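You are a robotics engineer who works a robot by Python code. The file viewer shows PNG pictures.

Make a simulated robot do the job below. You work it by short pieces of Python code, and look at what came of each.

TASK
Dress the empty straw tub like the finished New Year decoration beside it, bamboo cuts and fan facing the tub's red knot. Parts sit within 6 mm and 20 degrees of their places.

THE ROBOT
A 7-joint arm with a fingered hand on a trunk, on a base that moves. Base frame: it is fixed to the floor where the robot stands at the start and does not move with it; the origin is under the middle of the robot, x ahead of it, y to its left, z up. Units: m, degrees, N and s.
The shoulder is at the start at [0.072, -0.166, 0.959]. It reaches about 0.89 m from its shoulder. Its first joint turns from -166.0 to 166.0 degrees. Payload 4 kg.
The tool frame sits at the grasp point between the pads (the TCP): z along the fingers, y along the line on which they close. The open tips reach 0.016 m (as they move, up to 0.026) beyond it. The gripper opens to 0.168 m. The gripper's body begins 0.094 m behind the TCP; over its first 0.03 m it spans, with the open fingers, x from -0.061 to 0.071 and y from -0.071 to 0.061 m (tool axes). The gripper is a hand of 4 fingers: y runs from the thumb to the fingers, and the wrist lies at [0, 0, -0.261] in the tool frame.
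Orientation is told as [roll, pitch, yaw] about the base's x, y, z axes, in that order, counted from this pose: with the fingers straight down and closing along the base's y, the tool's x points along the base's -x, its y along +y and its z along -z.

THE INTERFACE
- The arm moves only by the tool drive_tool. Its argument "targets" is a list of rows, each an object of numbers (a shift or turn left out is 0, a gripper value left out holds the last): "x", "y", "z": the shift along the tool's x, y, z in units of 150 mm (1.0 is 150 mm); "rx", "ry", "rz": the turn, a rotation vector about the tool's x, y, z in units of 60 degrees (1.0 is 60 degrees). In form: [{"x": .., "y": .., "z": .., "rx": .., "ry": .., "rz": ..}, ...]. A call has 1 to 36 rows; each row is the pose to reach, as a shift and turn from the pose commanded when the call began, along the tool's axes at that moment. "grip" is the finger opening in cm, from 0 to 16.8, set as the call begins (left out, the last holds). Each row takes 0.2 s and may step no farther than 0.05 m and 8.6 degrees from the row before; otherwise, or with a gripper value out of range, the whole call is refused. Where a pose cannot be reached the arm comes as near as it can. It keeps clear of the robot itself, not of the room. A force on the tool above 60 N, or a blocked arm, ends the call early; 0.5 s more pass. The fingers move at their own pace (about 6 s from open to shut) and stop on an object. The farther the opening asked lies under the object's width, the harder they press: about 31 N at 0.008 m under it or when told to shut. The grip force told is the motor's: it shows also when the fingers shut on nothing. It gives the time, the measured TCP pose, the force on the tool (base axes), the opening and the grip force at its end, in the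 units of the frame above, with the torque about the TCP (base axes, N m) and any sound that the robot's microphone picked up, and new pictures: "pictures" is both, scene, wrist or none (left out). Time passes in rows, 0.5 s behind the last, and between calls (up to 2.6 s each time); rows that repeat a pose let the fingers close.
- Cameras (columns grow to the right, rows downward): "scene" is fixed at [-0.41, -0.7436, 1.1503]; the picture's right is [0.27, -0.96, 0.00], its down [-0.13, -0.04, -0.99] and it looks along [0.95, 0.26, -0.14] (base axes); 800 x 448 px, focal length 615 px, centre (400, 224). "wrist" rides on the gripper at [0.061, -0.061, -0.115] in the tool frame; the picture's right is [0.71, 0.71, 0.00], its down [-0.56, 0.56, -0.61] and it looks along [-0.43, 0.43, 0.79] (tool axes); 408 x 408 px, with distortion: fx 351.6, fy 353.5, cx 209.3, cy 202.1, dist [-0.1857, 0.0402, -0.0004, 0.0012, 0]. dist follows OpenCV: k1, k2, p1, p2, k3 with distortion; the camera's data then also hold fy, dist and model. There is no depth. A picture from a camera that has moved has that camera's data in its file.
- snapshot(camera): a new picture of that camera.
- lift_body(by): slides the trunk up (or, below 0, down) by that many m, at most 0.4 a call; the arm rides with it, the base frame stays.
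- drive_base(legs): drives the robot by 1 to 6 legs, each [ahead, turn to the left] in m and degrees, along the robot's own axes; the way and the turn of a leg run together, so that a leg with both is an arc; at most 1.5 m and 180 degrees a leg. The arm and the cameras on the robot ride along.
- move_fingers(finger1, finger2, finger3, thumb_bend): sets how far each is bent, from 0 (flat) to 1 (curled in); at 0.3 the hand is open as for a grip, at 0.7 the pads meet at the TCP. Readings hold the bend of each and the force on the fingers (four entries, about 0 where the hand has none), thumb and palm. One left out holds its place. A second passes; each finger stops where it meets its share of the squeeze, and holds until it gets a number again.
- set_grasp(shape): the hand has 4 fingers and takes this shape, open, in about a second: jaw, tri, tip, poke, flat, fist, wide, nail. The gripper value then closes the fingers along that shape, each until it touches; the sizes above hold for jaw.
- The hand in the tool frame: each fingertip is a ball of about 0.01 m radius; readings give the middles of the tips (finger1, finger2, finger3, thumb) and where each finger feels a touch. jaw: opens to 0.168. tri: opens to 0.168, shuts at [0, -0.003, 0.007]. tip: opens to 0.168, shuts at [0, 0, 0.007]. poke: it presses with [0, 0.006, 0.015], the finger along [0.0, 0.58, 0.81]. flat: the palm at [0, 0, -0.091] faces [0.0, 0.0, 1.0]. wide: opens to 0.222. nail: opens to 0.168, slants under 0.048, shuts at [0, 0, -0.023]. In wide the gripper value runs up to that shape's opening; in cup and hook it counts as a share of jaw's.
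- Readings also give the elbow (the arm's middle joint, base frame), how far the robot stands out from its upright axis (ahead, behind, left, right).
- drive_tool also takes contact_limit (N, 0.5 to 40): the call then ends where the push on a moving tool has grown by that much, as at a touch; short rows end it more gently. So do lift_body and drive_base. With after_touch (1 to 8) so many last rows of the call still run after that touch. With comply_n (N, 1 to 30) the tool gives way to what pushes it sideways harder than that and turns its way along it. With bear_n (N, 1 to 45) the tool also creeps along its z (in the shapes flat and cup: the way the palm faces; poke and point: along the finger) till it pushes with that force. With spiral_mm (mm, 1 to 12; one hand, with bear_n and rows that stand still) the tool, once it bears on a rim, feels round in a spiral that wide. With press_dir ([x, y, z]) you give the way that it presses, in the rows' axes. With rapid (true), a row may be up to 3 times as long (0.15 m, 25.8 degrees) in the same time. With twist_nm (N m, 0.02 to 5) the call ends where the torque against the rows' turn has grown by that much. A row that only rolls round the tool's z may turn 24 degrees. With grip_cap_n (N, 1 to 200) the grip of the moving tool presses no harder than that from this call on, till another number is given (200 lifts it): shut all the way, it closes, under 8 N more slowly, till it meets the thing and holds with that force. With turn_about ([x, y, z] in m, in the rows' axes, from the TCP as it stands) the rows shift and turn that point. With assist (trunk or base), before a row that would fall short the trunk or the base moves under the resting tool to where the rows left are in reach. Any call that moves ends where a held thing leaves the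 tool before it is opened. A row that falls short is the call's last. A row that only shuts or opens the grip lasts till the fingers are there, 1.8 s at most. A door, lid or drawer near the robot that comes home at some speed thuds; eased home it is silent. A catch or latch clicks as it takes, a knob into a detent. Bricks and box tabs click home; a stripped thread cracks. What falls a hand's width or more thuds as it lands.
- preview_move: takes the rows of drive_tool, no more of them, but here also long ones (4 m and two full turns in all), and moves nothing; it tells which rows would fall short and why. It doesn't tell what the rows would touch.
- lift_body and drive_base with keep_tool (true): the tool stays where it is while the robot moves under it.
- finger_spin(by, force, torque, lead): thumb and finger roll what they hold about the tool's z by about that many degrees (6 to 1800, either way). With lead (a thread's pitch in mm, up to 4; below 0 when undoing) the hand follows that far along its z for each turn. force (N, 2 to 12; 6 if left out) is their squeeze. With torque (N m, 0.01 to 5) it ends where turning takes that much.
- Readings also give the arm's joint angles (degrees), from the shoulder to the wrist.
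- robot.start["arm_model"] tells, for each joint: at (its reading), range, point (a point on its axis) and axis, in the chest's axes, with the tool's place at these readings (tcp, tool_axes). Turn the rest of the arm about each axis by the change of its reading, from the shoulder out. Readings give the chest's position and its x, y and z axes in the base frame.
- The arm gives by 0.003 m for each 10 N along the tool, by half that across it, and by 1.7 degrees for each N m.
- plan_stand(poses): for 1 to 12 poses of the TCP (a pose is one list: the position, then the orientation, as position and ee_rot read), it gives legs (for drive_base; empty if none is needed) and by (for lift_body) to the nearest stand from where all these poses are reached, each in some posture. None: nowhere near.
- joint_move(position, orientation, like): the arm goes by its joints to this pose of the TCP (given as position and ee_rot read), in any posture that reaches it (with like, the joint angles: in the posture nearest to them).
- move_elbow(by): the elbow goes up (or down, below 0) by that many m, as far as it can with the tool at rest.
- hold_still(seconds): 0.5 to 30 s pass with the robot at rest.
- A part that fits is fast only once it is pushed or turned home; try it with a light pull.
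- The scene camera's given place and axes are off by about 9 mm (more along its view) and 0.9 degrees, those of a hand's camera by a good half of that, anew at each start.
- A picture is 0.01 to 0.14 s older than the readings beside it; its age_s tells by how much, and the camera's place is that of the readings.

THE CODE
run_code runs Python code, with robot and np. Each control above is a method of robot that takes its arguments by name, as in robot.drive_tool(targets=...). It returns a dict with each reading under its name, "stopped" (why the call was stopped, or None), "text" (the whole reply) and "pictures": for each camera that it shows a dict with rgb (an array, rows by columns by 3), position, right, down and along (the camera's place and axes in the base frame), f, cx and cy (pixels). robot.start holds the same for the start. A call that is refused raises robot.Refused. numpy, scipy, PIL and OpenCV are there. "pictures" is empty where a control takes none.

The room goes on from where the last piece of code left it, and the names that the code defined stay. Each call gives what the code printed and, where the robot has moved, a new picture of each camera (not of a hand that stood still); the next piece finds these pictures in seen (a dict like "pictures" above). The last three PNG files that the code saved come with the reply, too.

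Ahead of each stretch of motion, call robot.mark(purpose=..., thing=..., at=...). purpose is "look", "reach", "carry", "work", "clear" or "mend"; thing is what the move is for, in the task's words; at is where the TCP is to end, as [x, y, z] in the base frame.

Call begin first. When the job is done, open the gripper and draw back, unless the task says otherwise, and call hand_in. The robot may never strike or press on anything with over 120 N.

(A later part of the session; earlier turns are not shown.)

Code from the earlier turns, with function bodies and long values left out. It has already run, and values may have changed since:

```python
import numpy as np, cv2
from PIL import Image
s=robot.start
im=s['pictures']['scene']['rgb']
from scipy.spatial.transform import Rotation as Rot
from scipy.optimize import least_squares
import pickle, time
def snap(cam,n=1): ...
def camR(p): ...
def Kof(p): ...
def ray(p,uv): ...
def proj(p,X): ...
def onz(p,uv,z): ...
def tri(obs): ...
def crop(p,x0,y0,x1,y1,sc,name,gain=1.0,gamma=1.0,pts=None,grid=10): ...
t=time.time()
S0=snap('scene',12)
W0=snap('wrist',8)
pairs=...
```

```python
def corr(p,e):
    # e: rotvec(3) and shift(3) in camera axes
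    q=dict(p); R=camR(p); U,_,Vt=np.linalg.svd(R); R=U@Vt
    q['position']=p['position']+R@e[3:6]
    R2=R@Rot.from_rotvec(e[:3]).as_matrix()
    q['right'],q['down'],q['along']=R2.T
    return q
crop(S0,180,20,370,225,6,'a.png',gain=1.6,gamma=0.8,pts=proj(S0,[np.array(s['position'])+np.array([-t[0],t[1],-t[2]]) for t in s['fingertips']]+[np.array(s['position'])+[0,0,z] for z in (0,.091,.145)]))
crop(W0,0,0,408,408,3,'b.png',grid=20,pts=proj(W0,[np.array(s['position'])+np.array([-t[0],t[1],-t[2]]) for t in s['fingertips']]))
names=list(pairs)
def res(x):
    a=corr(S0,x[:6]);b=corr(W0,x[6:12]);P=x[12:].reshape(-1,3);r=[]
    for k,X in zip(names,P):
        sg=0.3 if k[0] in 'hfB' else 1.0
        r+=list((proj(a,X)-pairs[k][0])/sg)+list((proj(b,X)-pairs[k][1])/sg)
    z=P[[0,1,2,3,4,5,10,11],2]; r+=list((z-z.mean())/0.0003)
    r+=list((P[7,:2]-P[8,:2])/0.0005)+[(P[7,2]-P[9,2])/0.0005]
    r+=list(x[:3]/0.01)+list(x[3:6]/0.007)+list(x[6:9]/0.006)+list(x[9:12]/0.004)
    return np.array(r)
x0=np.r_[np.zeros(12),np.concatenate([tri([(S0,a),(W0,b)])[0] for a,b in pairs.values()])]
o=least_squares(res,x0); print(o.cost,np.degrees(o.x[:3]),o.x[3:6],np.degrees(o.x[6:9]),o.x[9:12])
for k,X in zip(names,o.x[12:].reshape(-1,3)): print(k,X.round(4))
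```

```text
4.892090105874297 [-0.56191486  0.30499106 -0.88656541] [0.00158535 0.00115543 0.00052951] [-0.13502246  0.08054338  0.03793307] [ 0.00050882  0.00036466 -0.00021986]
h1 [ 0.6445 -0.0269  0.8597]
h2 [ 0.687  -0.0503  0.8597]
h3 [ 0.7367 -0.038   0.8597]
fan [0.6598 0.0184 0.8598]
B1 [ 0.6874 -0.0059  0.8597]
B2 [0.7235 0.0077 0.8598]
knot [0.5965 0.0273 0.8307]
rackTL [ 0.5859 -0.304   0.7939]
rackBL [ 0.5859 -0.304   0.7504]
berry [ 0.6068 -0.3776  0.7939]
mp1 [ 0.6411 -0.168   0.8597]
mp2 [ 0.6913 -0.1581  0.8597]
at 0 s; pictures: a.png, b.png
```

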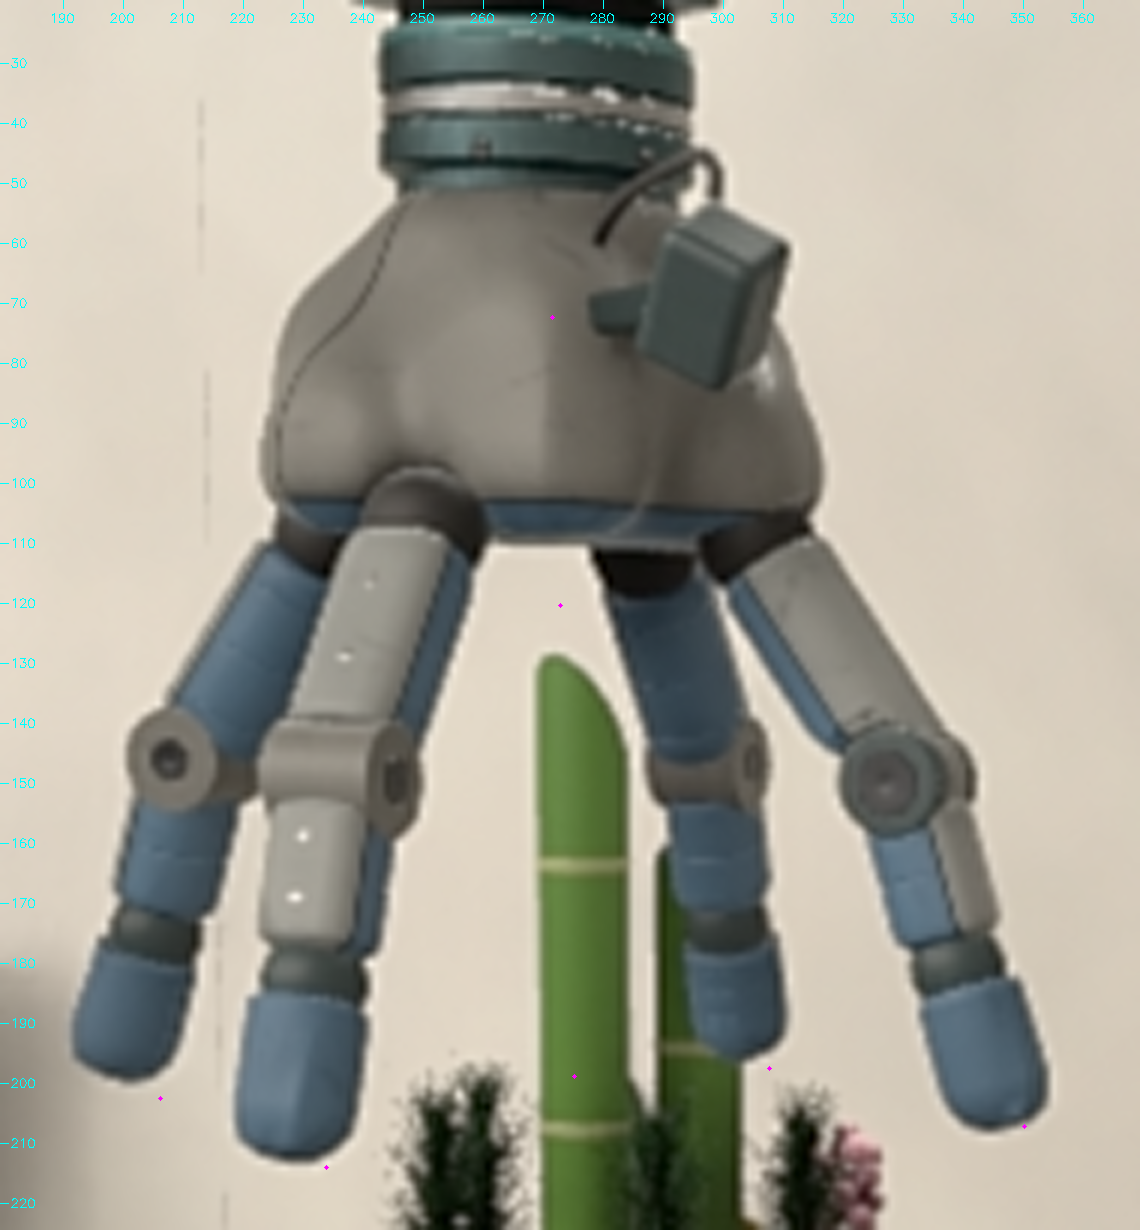

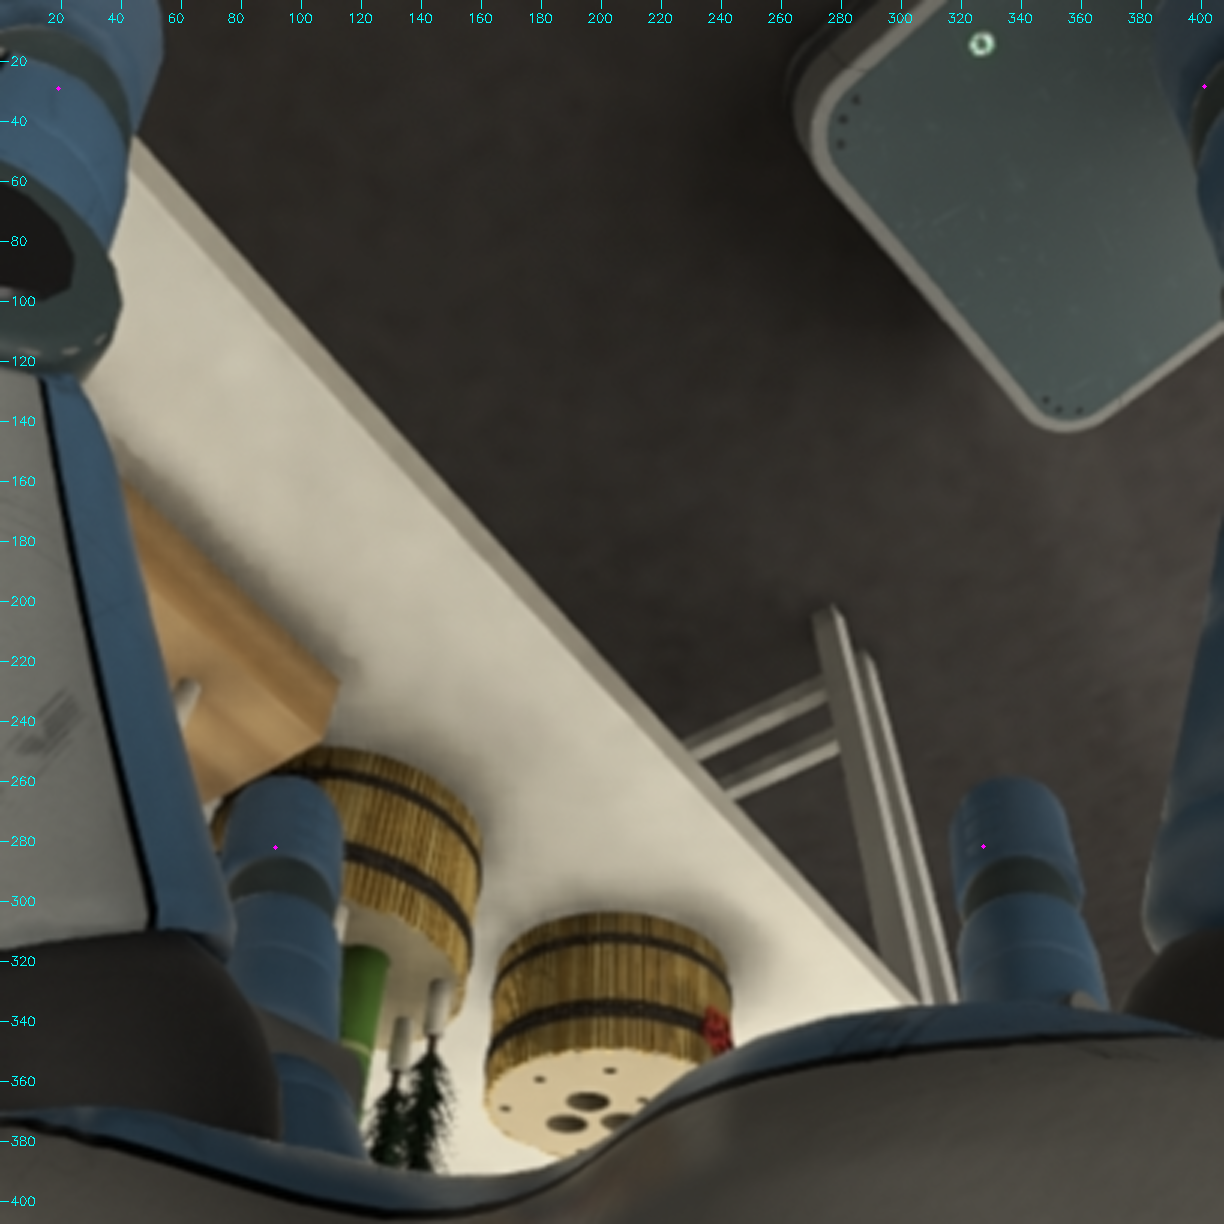

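```python
tcp0=np.array([0.2455,-0.4111,1.078])
tipsW=np.array([tcp0+np.array([-t[0],t[1],-t[2]]) for t in s['fingertips']])
tipsS=np.array([(229,203.3),(201,191.5),(302.5,188.8),(344.5,198.8)])
def res2(x):
    return np.r_[res(x),((proj(corr(S0,x[:6]),tipsW)-tipsS)/1.0).ravel()]
o=least_squares(res2,o.x); print(o.cost,np.degrees(o.x[:3]),o.x[3:6],np.degrees(o.x[6:9]),o.x[9:12])
P=o.x[12:].reshape(-1,3)
for k,X in zip(names,P): print(k,X.round(4))
eS=o.x[:6].copy(); eW=o.x[6:12].copy()
Sc=corr(S0,eS); Wc=corr(W0,eW)
zt=P[0,2]; zr=P[7,2]; z0=P[8,2]
rackpx={'berry':((348.7,327.4),263),'cabbage':((384.5,334.3),301),'plum':((422.4,341.4),259),'fan':((462.7,348.8),282.3),'pine4':((508.6,357.3),259),
'pine1':((354,313.5),232),'pine2':((387.3,319.4),236),'pine3':((422.7,325.6),240),'short':((457.5,331.9),225),'tall':((499.7,339),158.5),'mid':((544.7,347),196.5)}
def height(p,X,v):
    zs=np.linspace(X[2]-0.1,X[2]+0.4,1001); q=proj(p,np.c_[np.full(1001,X[0]),np.full(1001,X[1]),zs]); return zs[np.argmin(abs(q[:,1]-v))]
for k,(uv,v) in rackpx.items():
    X=onz(Sc,uv,zr); print(k,X.round(4),'h',round(height(Sc,X,v)-zr,4))
print('tub',onz(Sc,[(162.5,273.9),(179.2,266.2),(156,267.8),(193.6,268.3)],zt).round(4))
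for k,(uv,v) in {'p1':((253,279.5),200),'p2':((260.4,273.6),197),'p3':((289,285.6),203),'p4':((313,281.7),201),'plum':((318.7,275.8),207),'cab':((307,270.5),243.5),'tall':((277.4,280.8),128.5),'mid':((296.3,278.5),159.5)}.items():
    X=onz(Sc,uv,zt); print('model',k,X.round(4),'h',round(height(Sc,X,v)-zt,4))
print('table edge',onz(Wc,[(44,58),(170,200),(300,333)],z0).round(3), onz(Sc,[(649,320),(620,446),(45,328),(450,445),(214,257)],z0).round(3))
print('foot',onz(Wc,[(277,202),(288,217)],0.03).round(3),'base corner',[onz(Wc,[(355,143),(268,40)],z).round(3) for z in (0.15,0.25,0.3)])
```

```text
5.362079238681086 [-0.54431557  0.39695049 -0.93274182] [ 0.00210962  0.00257724 -0.00243524] [-0.09137661 -0.00323661  0.07110936] [-0.00042689 -0.00010606 -0.00013509]
h1 [ 0.6476 -0.0268  0.8573]
h2 [ 0.6903 -0.0504  0.8574]
h3 [ 0.7402 -0.0381  0.8574]
fan [0.6629 0.0186 0.8575]
B1 [ 0.6907 -0.0059  0.8574]
B2 [0.7269 0.0078 0.8575]
knot [0.5995 0.0277 0.8282]
rackTL [ 0.5885 -0.3051  0.7914]
rackBL [ 0.5885 -0.3051  0.7477]
berry [ 0.6095 -0.3791  0.7914]
mp1 [ 0.6442 -0.1685  0.8574]
mp2 [ 0.6947 -0.1586  0.8574]
berry [ 0.6129 -0.3777  0.7914] h 0.1205
cabbage [ 0.5961 -0.4511  0.7914] h 0.061
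plum [ 0.5805 -0.5237  0.7914] h 0.1445
fan [ 0.5656 -0.5961  0.7914] h 0.1135
pine4 [ 0.5494 -0.6733  0.7914] h 0.1615
pine1 [ 0.6978 -0.3581  0.7914] h 0.163
pine2 [ 0.6815 -0.4312  0.7914] h 0.162
pine3 [ 0.6656 -0.5045  0.7914] h 0.1615
short [ 0.6497 -0.5727  0.7914] h 0.1955
tall [ 0.6345 -0.6501  0.7914] h 0.3145
mid [ 0.617  -0.7275  0.7914] h 0.256
tub [[ 0.6271  0.023   0.8573]
 [ 0.6985  0.0341  0.8573]
 [ 0.6696  0.0696  0.8573]
 [ 0.6911 -0.0055  0.8573]]
model p1 [ 0.6439 -0.1685  0.8573] h 0.156
model p2 [ 0.6935 -0.1582  0.8573] h 0.1565
model p3 [ 0.623  -0.2547  0.8573] h 0.1565
model p4 [ 0.6656 -0.2852  0.8573] h 0.157
model plum [ 0.7146 -0.2766  0.8573] h 0.1395
model cab [ 0.7505 -0.2354  0.8573] h 0.0575
model tall [ 0.6498 -0.2176  0.8573] h 0.292
model mid [ 0.6789 -0.244   0.8573] h 0.234
table edge [[ 0.415 -0.544  0.748]
 [ 0.472 -0.273  0.748]
 [ 0.558  0.208  0.748]] [[ 0.992 -0.94   0.748]
 [ 0.388 -0.834  0.748]
 [ 0.547  0.24   0.748]
 [ 0.326 -0.621  0.748]
 [ 1.266  0.306  0.748]]
foot [[0.624 0.374 0.03 ]
 [0.642 0.474 0.03 ]] base corner [array([[ 0.224,  0.279,  0.15 ],
       [ 0.227, -0.191,  0.15 ]]), array([[ 0.221,  0.207,  0.25 ],
       [ 0.223, -0.218,  0.25 ]]), array([[ 0.219,  0.171,  0.3  ],
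       [ 0.221, -0.231,  0.3  ]])]
at 0 s; pictures: none, as the robot has not moved
```

```python
R0=np.diag([-1.,1,-1])
def Rof(rpy): return Rot.from_euler('xyz',rpy,degrees=True).as_matrix()@R0
def rpy_of(R): return Rot.from_matrix(R@R0.T).as_euler('xyz',degrees=True)
def Rz(a): return Rot.from_euler('z',a,degrees=True).as_matrix()
def row(p0,Ra,p,R):
    d=Ra.T@(np.array(p)-p0)/0.15; w=np.degrees(Rot.from_matrix(Ra.T@R).as_rotvec())/60
    return dict(zip(['x','y','z','rx','ry','rz'],map(float,np.r_[d,w])))
am=s['arm_model']
def fk(q,full=False):
    T=np.eye(4);pts=[]
    for i in range(7):
        a=np.array(am['axis'][i]);a/=np.linalg.norm(a);pt=np.array(am['point'][i])
        pts.append(T[:3,:3]@pt+T[:3,3])
        R=Rot.from_rotvec(a*np.radians(q[i]-am['at'][i])).as_matrix()
        M=np.eye(4);M[:3,:3]=R;M[:3,3]=pt-R@pt;T=T@M
    p=T[:3,:3]@np.array(am['tcp'])+T[:3,3];R=T[:3,:3]@np.array(am['tool_axes']).T
    return (p,R,np.array(pts)) if full else (p,R)
poses=[[0.617,-0.7275,1.07,0,0,-150],[0.6345,-0.65,1.13,0,0,-150],[0.785,-0.03,1.185,0,0,-150],[0.596,-0.451,0.84,0,0,-90],[0.745,0.055,1.06,0,0,-90]]
print(robot.plan_stand(poses=poses))
def test(st,wps):
    Rb=Rz(st[2]);rows=[]
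    for w in wps:
        p=Rb.T@(np.array(w[:3])-[st[0],st[1],0.066]);rows.append(row(tcp0,R0,p,Rof([0,0,w[3]-st[2]])))
    r=robot.preview_move(targets=rows);return r
wps=[(0.55,-0.45,1.05,-60),(0.596,-0.451,0.84,-60),(0.596,-0.451,1.0,-60),(0.52,-0.2,1.0,-60),(0.627,0.023,1.0,-60),(0.745,0.055,1.06,-60),(0.52,-0.2,1.06,-60),(0.617,-0.7275,1.08,-60),(0.6345,-0.65,1.13,-60),(0.65,-0.4,1.185,-60),(0.56,-0.2,1.185,-60),(0.69,-0.1,1.185,-60),(0.785,-0.03,1.185,-60),(0.727,0.008,1.185,-60),(0.727,0.008,1.11,-60)]
for st in [(0.19,-0.19,-45),(0.19,-0.21,-12),(0.22,-0.22,-12),(0.24,-0.15,-30)]:
    r=test(st,wps);print(st,r)
```

```text
{'stopped': None, 'text': 'legs: None\nby: None', 'legs': None, 'by': None, 'pictures': {}}
(0.19, -0.19, -45) {'stopped': None, 'text': 'every row is in reach\nfingertips at the last pose, as now bent (base frame): [[0.15, 0.543, 1.036], [0.264, 0.609, 1.036], [0.33, 0.495, 1.036], [0.216, 0.43, 1.036]]', 'every row is in reach': '', 'fingertips at the last pose, as now bent (base frame)': [[0.15, 0.543, 1.036], [0.264, 0.609, 1.036], [0.33, 0.495, 1.036], [0.216, 0.43, 1.036]], 'pictures': {}}
(0.19, -0.21, -12) {'stopped': None, 'text': 'every row is in reach\nfingertips at the last pose, as now bent (base frame): [[0.418, 0.394, 1.036], [0.55, 0.387, 1.036], [0.543, 0.255, 1.036], [0.411, 0.262, 1.036]]', 'every row is in reach': '', 'fingertips at the last pose, as now bent (base frame)': [[0.418, 0.394, 1.036], [0.55, 0.387, 1.036], [0.543, 0.255, 1.036], [0.411, 0.262, 1.036]], 'pictures': {}}
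(0.22, -0.22, -12) {'stopped': None, 'text': 'every row is in reach\nfingertips at the last pose, as now bent (base frame): [[0.387, 0.397, 1.036], [0.518, 0.39, 1.036], [0.511, 0.259, 1.036], [0.38, 0.266, 1.036]]', 'every row is in reach': '', 'fingertips at the last pose, as now bent (base frame)': [[0.387, 0.397, 1.036], [0.518, 0.39, 1.036], [0.511, 0.259, 1.036], [0.38, 0.266, 1.036]], 'pictures': {}}
(0.24, -0.15, -30) {'stopped': None, 'text': 'every row is in reach\nfingertips at the last pose, as now bent (base frame): [[0.263, 0.426, 1.036], [0.39, 0.461, 1.036], [0.424, 0.333, 1.036], [0.297, 0.299, 1.036]]', 'every row is in reach': '', 'fingertips at the last pose, as now bent (base frame)': [[0.263, 0.426, 1.036], [0.39, 0.461, 1.036], [0.424, 0.333, 1.036], [0.297, 0.299, 1.036]], 'pictures': {}}
at 0 s; pictures: scene, wrist
```

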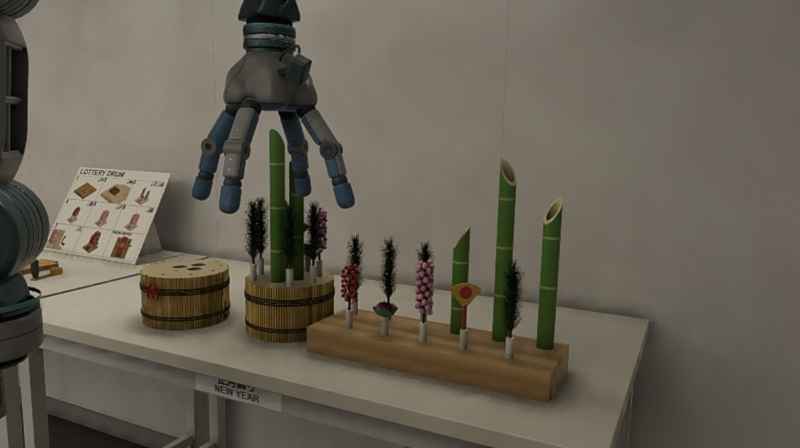

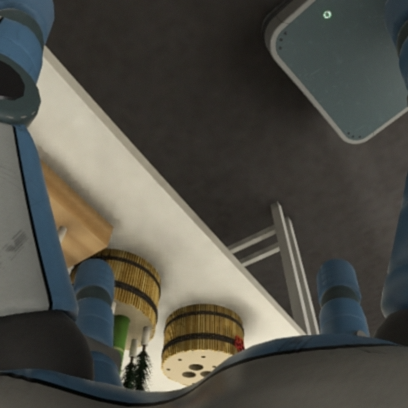

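```python
def margin(st,pre,w):
    lo=None
    for dz in np.arange(-0.04,0.13,0.02):
        r=test(st,pre+[(w[0],w[1],w[2]+dz,w[3])])
        if 'every row is in reach' in r: lo=round(dz,2)
        else: return lo,r['text'][:110]
    return lo,''
pre=[(0.55,-0.45,1.05,-60),(0.596,-0.451,0.84,-60),(0.52,-0.2,1.0,-60),(0.627,0.023,1.0,-60),(0.52,-0.2,1.06,-60)]
for st in [(0.19,-0.19,-45),(0.21,-0.19,-42),(0.22,-0.22,-12),(0.24,-0.15,-32),(0.25,-0.10,-45)]:
    print(st)
    for w in [(0.617,-0.7275,1.07,-60),(0.6345,-0.65,1.13,-60),(0.785,-0.03,1.185,-60)]:
        print('  ',w,margin(st,pre,w))
```

```text
(0.19, -0.19, -45)
   (0.617, -0.7275, 1.07, -60) (np.float64(0.08), 'would fall short: row 6 (row 6: joint 6 at its end (1 is at the shoulder); short by 0.014 m and 0.0 degrees; t')
   (0.6345, -0.65, 1.13, -60) (np.float64(0.06), 'would fall short: row 6 (row 6: joint 6 at its end (1 is at the shoulder); short by 0.01 m and 0.0 degrees; th')
   (0.785, -0.03, 1.185, -60) (np.float64(0.0), 'would fall short: row 6 (row 6: joint 6 at its end (1 is at the shoulder); short by 0.011 m and 0.0 degrees; t')
(0.21, -0.19, -42)
   (0.617, -0.7275, 1.07, -60) (np.float64(0.1), 'would fall short: row 6 (row 6: joint 6 at its end (1 is at the shoulder); short by 0.02 m and 0.0 degrees; th')
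   (0.6345, -0.65, 1.13, -60) (np.float64(0.08), 'would fall short: row 6 (row 6: joint 6 at its end (1 is at the shoulder); short by 0.02 m and 0.0 degrees; th')
   (0.785, -0.03, 1.185, -60) (np.float64(0.02), 'would fall short: row 6 (row 6: joint 6 at its end (1 is at the shoulder); short by 0.016 m and 0.0 degrees; t')
(0.22, -0.22, -12)
   (0.617, -0.7275, 1.07, -60) (np.float64(0.1), 'would fall short: row 6 (row 6: joint 6 at its end (1 is at the shoulder); short by 0.007 m and 0.0 degrees; t')
   (0.6345, -0.65, 1.13, -60) (np.float64(0.08), 'would fall short: row 6 (row 6: joint 6 at its end (1 is at the shoulder); short by 0.01 m and 0.0 degrees; th')
   (0.785, -0.03, 1.185, -60) (np.float64(0.04), 'would fall short: row 6 (row 6: joint 6 at its end (1 is at the shoulder); short by 0.019 m and 0.0 degrees; t')
(0.24, -0.15, -32)
   (0.617, -0.7275, 1.07, -60) (np.float64(0.06), 'would fall short: row 6 (row 6: joint 6 at its end (1 is at the shoulder); short by 0.009 m and 0.0 degrees; t')
   (0.6345, -0.65, 1.13, -60) (np.float64(0.06), 'would fall short: row 6 (row 6: joint 6 at its end (1 is at the shoulder); short by 0.01 m and 0.0 degrees; th')
   (0.785, -0.03, 1.185, -60) (np.float64(0.04), 'would fall short: row 6 (row 6: joint 6 at its end (1 is at the shoulder); short by 0.008 m and 0.0 degrees; t')
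(0.25, -0.1, -45)
   (0.617, -0.7275, 1.07, -60) (np.float64(0.0), "would fall short: row 6 (row 6: the arm can't take that pose from this posture; short by 0.007 m and 0.0 degre")
   (0.6345, -0.65, 1.13, -60) (np.float64(0.04), 'would fall short: row 6 (row 6: joint 6 at its end (1 is at the shoulder); short by 0.017 m and 0.0 degrees; t')
   (0.785, -0.03, 1.185, -60) (np.float64(0.06), 'would fall short: row 6 (row 6: joint 6 at its end (1 is at the shoulder); short by 0.026 m and 0.0 degrees; t')
at 0 s; pictures: scene, wrist
```

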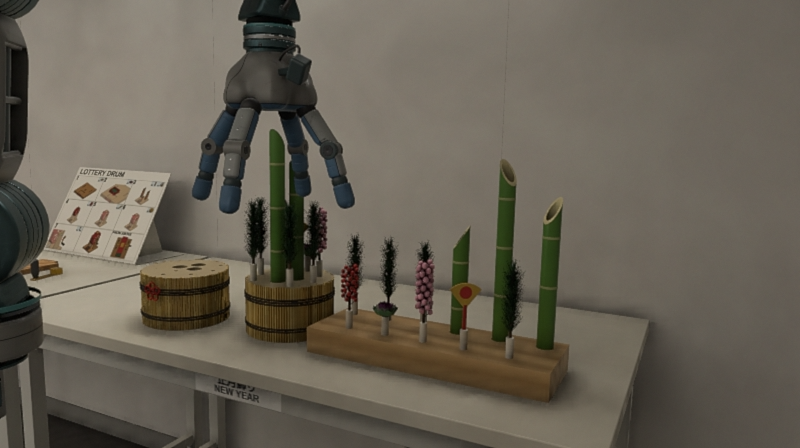

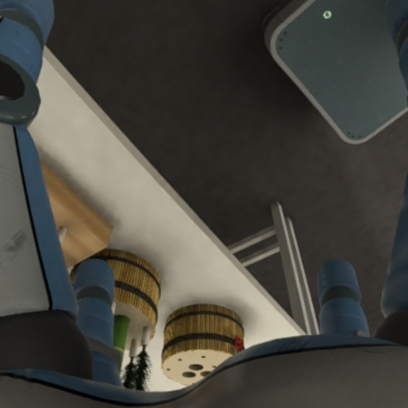

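```python
S0b=snap('scene',20)
robot.mark(purpose='reach',thing='ornamental cabbage in the rack',at=[0.596,-0.451,0.845])
r=robot.drive_base(legs=[[0,-35],[0.28,0]]);print(r['text'])
r=robot.lift_body(by=0.066);print(r['text'])
last=r
```

```text
time: 3.8
position: [0.1949, -0.6379, 1.0772]
ee_rot: [0.0, 0.0, -35.1]
wrist_force: [-0.6, -0.3, 0.7]
wrist_torque: [0.0, 0.05, 0.01]
finger_gap: 0.1679
gripper_force: 0.0
shape: jaw
bend: [0.3, 0.3, 0.3, 0.3]
finger forces: [0.0, 0.0, 0.0, 0.0, 0.0, 0.0]
fingertips: [[0.0932, 0.0, 0.0068], [0.0002, 0.0922, 0.0068], [-0.0932, 0.0001, 0.0072], [-0.0002, -0.0932, 0.007]]
joint angles: [85.8, -24.9, -3.5, 93.5, -25.1, 90.0, -125.7]
elbow: [0.1957, -0.3556, 1.3013]
trunk travel left (down, up): [-0.522, 0.068]
robot x, y, heading: [0.228, -0.1613, -34.9]
stands out: [0.351, 0.255, 0.267, 0.517]
chest position: [0.2289, -0.1598, 1.0388]
chest axes: [[0.8196, -0.5729, -0.0003], [0.5729, 0.8196, 0.0001], [0.0002, -0.0003, 1.0]]
time: 5.2
position: [0.1954, -0.6382, 1.1436]
ee_rot: [-0.1, 0.0, -34.9]
wrist_force: [0.4, 0.5, 0.8]
wrist_torque: [-0.04, -0.01, 0.03]
finger_gap: 0.1679
gripper_force: 0.0
shape: jaw
bend: [0.3, 0.3, 0.3, 0.3]
finger forces: [0.0, 0.1, 0.0, 0.1, 0.1, 0.0]
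fingertips: [[0.0932, 0.0, 0.0068], [0.0002, 0.0922, 0.0068], [-0.0932, 0.0001, 0.0072], [-0.0002, -0.0932, 0.007]]
joint angles: [85.8, -24.8, -3.4, 93.3, -26.2, 90.0, -124.9]
elbow: [0.1888, -0.3571, 1.3682]
trunk travel left (down, up): [-0.588, 0.002]
robot x, y, heading: [0.2277, -0.1611, -34.8]
stands out: [0.351, 0.255, 0.267, 0.517]
chest position: [0.2302, -0.1591, 1.104]
chest axes: [[0.8197, -0.5728, -0.0001], [0.5728, 0.8197, 0.0], [0.0001, -0.0001, 1.0]]
at 5 s; pictures: scene, wrist
```

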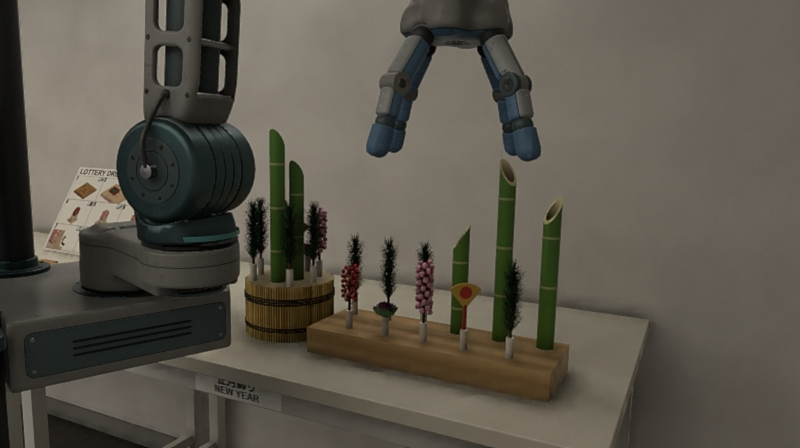

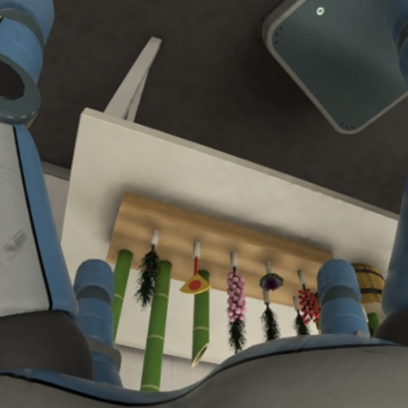

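```python
from scipy.interpolate import PchipInterpolator
V={'W0':W0}; W0['rd']=s
LOG=[]
def look(name,n=6):
    p=snap('wrist',n); p['rd']={k:v for k,v in last.items() if k!='pictures'}; p['cmd']=(cmd_p.copy(),cmd_R.copy()); V[name]=p; return p
cmd_p=np.array([0.1952,-0.638,1.1435]); cmd_R=Rof([0,0,-35.0])
def brief(r):
    print('t',r['time'],'stop',r['stopped'],'pos',r['position'],'rot',r['ee_rot'],'F',r['wrist_force'],'T',r['wrist_torque'],'gap',r['finger_gap'],'gf',r['gripper_force'],'ff',r['finger forces'],'\n   tips',r['fingertips'],'q',r['joint angles'],'trunk',r['trunk travel left (down, up)'])
    known={'stopped','text','pictures','time','position','ee_rot','wrist_force','wrist_torque','finger_gap','gripper_force','shape','bend','finger forces','fingertips','joint angles','elbow','trunk travel left (down, up)','robot x, y, heading','stands out','chest position','chest axes'}
    ex={k:v for k,v in r.items() if k not in known}
    if ex: print('   extra',ex)
def send(poses,preview=False,**kw):
    global cmd_p,cmd_R,last
    rows=[row(cmd_p,cmd_R,p,R) for p,R in poses]
    if preview: return robot.preview_move(targets=rows)['text']
    r=robot.drive_tool(targets=rows,**kw); last=r
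    cmd_p,cmd_R=np.array(poses[-1][0],float),poses[-1][1]
    d=np.array(r['position'])-cmd_p; dr=np.degrees(Rot.from_matrix(Rof(r['ee_rot'])@cmd_R.T).as_rotvec())
    LOG.append((cmd_p.copy(),cmd_R.copy(),{k:v for k,v in r.items() if k!='pictures'}))
    brief(r); print('   meas-cmd mm',(d*1000).round(1),'deg',dr.round(2))
    return r
def path(wps,v=0.04,w=7.0,blend=0.03,acc=0.018,start=None):
    # wps: list of (pos, R or yaw); corners are rounded, speed eased
    p0,Ra=start if start else (cmd_p,cmd_R)
    Q=[np.r_[p0,rpy_of(Ra)]]
    for p,R in wps:
        e=np.array([0,0,R],float) if np.isscalar(R) else rpy_of(R)
        e[2]=Q[-1][5]+(e[2]-Q[-1][5]+180)%360-180
        Q.append(np.r_[p,e])
    Q=np.array(Q); k=v/w
    dist=lambda d:np.maximum(np.linalg.norm(d[...,:3],axis=-1),k*np.linalg.norm(d[...,3:],axis=-1))
    bl=np.broadcast_to(blend,(max(len(Q)-2,1),))
    D=[Q[0]]
    for i in range(1,len(Q)-1):
        a=Q[i-1]-Q[i];b=Q[i+1]-Q[i];la,lb=dist(a),dist(b)
        A=Q[i]+a*min(bl[i-1]/la,0.5 if i>1 else 1);B=Q[i]+b*min(bl[i-1]/lb,0.5 if i<len(Q)-2 else 1)
        for t in np.linspace(0,1,12): D.append((1-t)**2*A+2*t*(1-t)*Q[i]+t*t*B)
    D.append(Q[-1]);D=np.array(D)
    sL=np.r_[0,np.cumsum(dist(np.diff(D,axis=0))+1e-9)];L=sL[-1]
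    for n in range(1,200):
        i=np.arange(n); st=np.minimum(v,np.minimum((i+0.7)*acc,(n-i-0.5)*acc))
        if st.sum()>=L: break
    ss=np.cumsum(st)/st.sum()*L
    out=np.stack([np.interp(ss,sL,D[:,j]) for j in range(6)],1)
    return [(o[:3],Rof(o[3:])) for o in out]
W1=look('W1'); S1=snap('scene',10); S1['rd']=last
crop(W1,90,180,230,400,6,'a.png');crop(W1,210,200,400,390,7,'b.png')
crop(S1,350,0,560,175,6,'c.png',gain=1.6,gamma=0.8,pts=proj(Sc,[cmd_p+cmd_R@np.array(t) for t in last['fingertips']]))
pp=path([((0.46,-0.53,1.03),-55)]);print(len(pp),send(pp,preview=True))
```

```text
10 every row is in reach
fingertips at the last pose, as now bent (base frame): [[0.406, -0.453, 1.023], [0.536, -0.476, 1.023], [0.513, -0.606, 1.023], [0.383, -0.583, 1.023]]
at 5 s; pictures: scene, wrist, a.png, b.png, c.png
```

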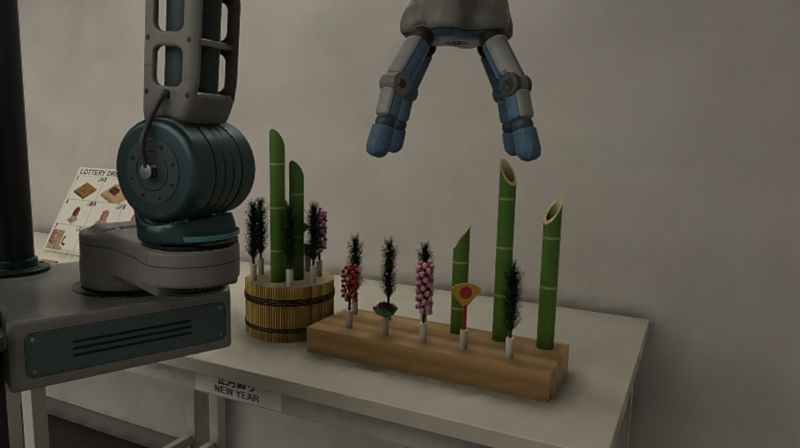

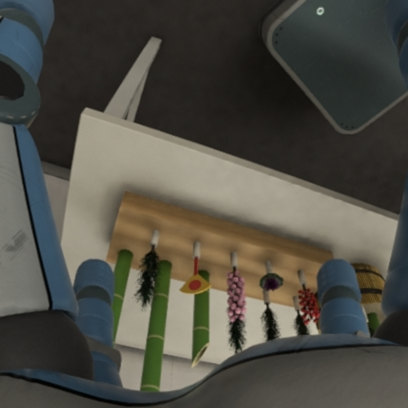

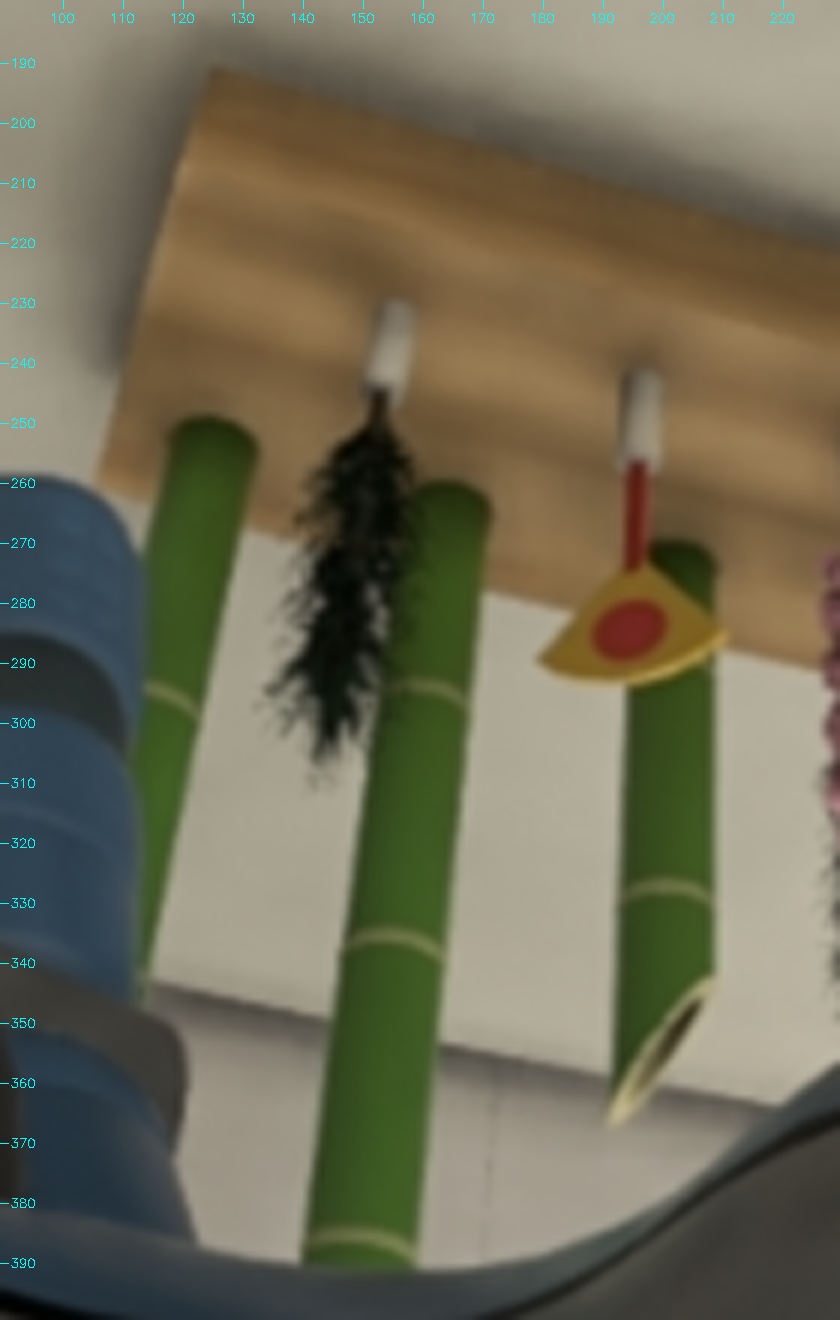

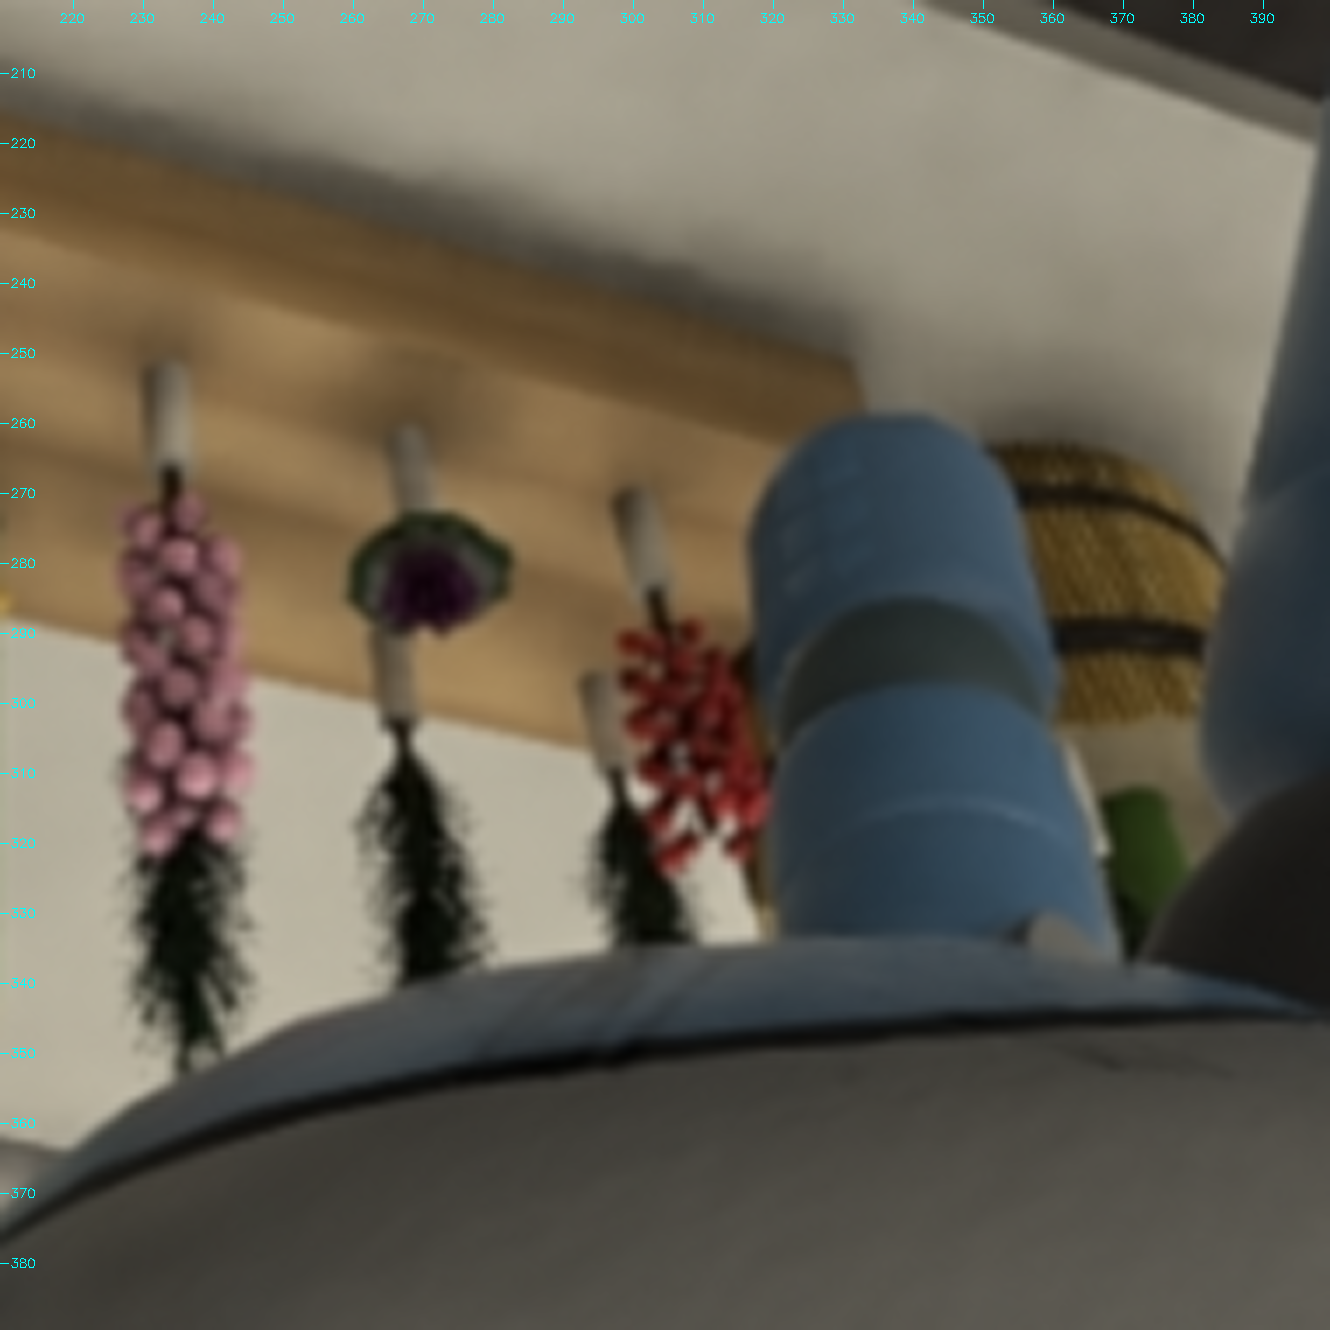

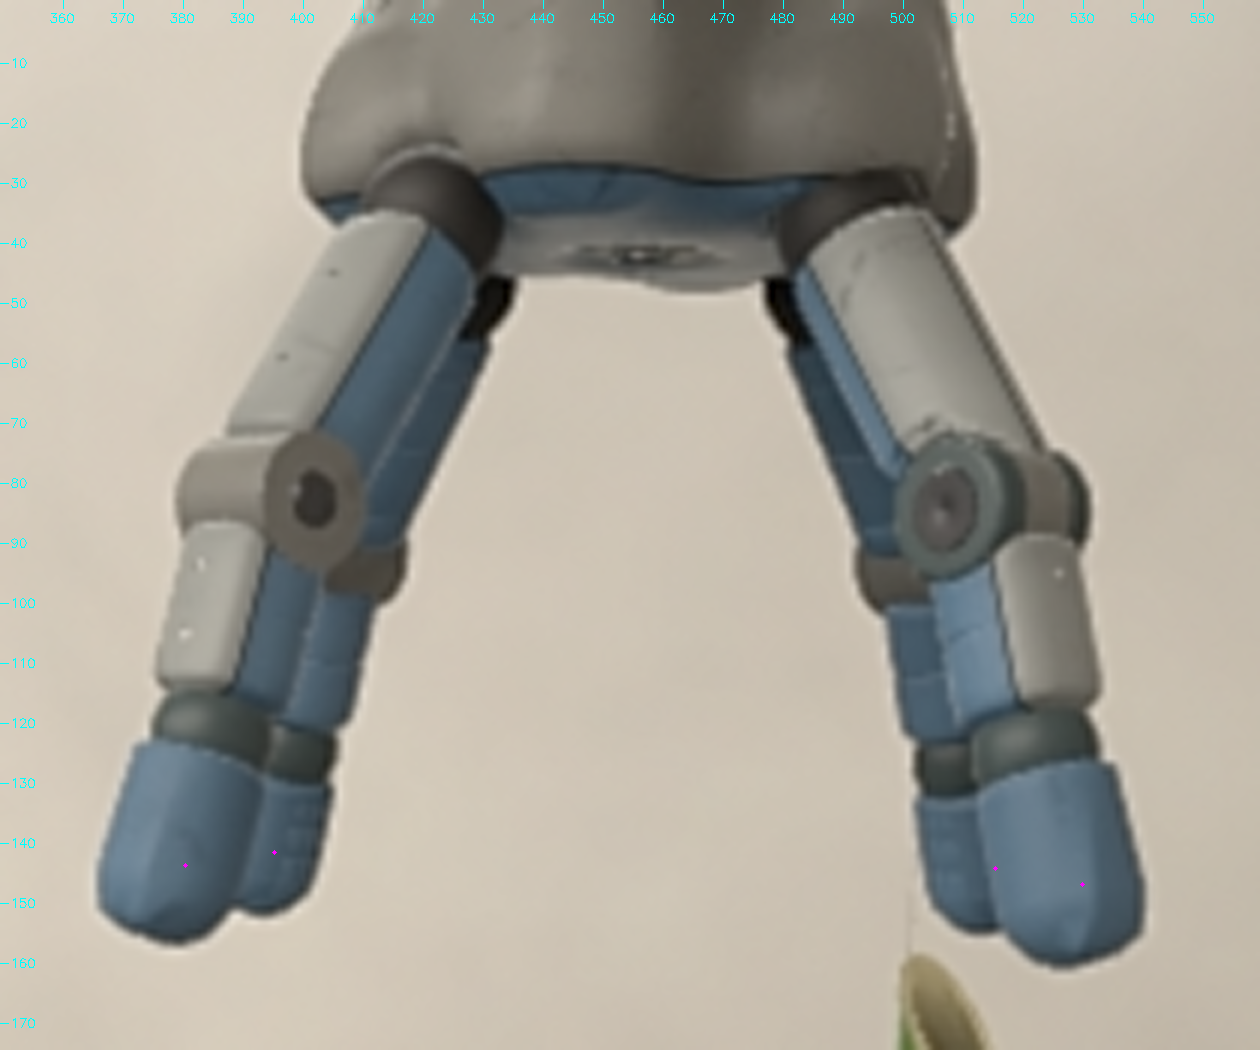

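```python
r=send(path([((0.49,-0.515,1.03),-55)]),grip=13)
W2=look('W2'); S2=snap('scene',8); S2['rd']=last
crop(W2,0,0,408,408,3,'a.png',grid=20)
```

```text
t 7.8 stop None pos [0.4907, -0.5132, 1.0306] rot [0.0, -0.2, -54.7] F [0.5, 0.2, -0.9] T [-0.01, 0.02, -0.04] gap 0.1306 gf 0.1 ff [0.0, 0.1, 0.1, 0.1, 0.0, 0.0] 
   tips [[0.0738, -0.0007, 0.0074], [0.0005, 0.0743, 0.0071], [-0.0737, -0.0001, 0.0064], [-0.0006, -0.0735, 0.0071]] q [52.8, -51.2, -12.5, 125.4, 0.1, 67.0, -71.8] trunk [-0.588, 0.002]
   extra {"joints allow a turn about the tool's z of": [270.0, -100.0]}
   meas-cmd mm [0.7 1.8 0.6] deg [-0.16 -0.12  0.3 ]
at 8 s; pictures: scene, wrist, a.png
```

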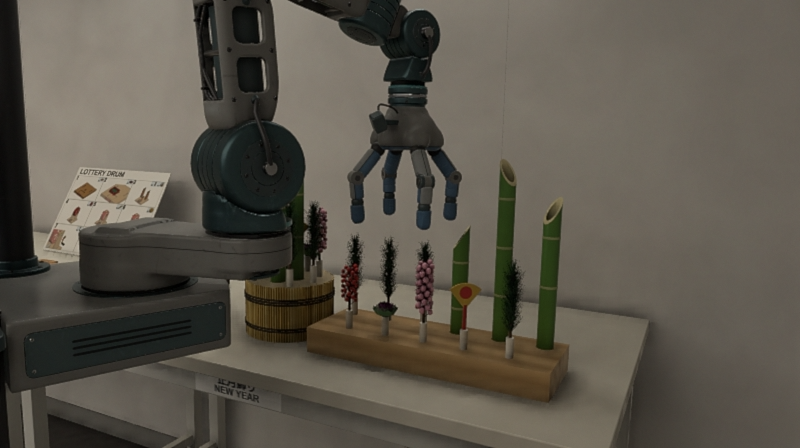

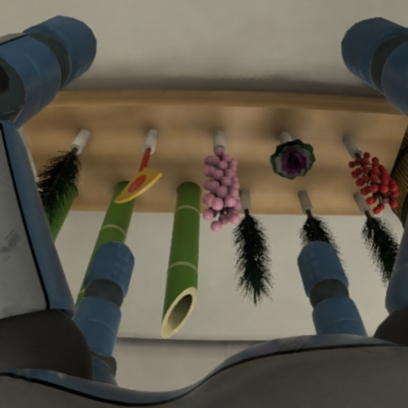

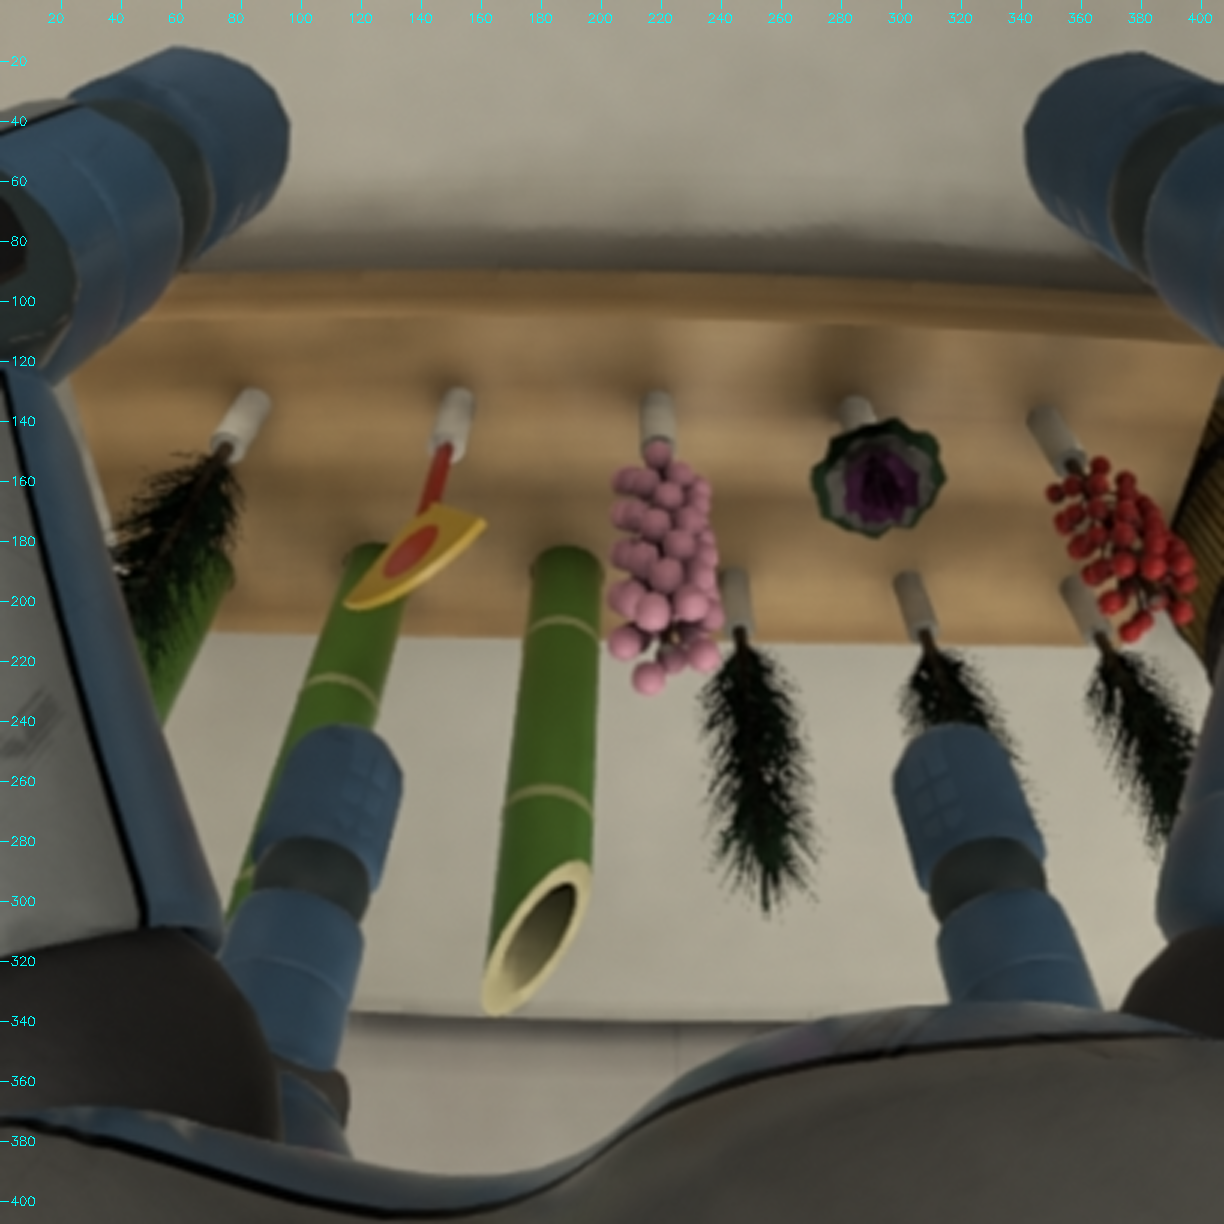

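```python
print(W2['position'],W2['along'],last['pictures'].keys(), seen['wrist']['position'])
print(onz(corr(W2,eW),[(286,137)],zr),onz(corr(W2,eW),[(292.3,158.5)],zr+0.048))
r=send(path([((0.594,-0.452,0.99),-55)],v=0.02),grip=6.2)
W3=look('W3'); S3=snap('scene',8); S3['rd']=last
crop(W3,0,0,408,408,3,'a.png',grid=20)
crop(S3,320,130,480,350,6,'b.png',gain=1.6,gamma=0.8)
print(W3['position'],W3['along'])
```

```text
[ 0.4073 -0.498   1.1455] [ 0.6073 -0.1055 -0.7874] dict_keys([]) [ 0.4073 -0.498   1.1455]
[ 0.60388761 -0.44452824  0.7914363 ] [ 0.60283461 -0.44651349  0.8394363 ]
t 9.8 stop None pos [0.5925, -0.45, 0.9895] rot [0.0, -0.2, -54.7] F [0.5, -0.4, 0.6] T [-0.01, 0.04, -0.01] gap 0.0618 gf 0.1 ff [0.0, 0.0, 0.0, 0.0, 0.0, 0.0] 
   tips [[0.0397, 0.0006, 0.006], [-0.0004, 0.04, 0.0063], [-0.04, -0.0003, 0.0063], [0.0005, -0.04, 0.0071]] q [37.8, -52.7, -3.7, 124.8, 0.2, 58.7, -55.4] trunk [-0.588, 0.002]
   extra {"joints allow a turn about the tool's z of": [250.0, -120.0]}
   meas-cmd mm [-1.5  2.  -0.5] deg [-0.16 -0.12  0.3 ]
[ 0.5086 -0.4353  1.1049] [ 0.6088 -0.1066 -0.7861]
at 10 s; pictures: scene, wrist, a.png, b.png
```

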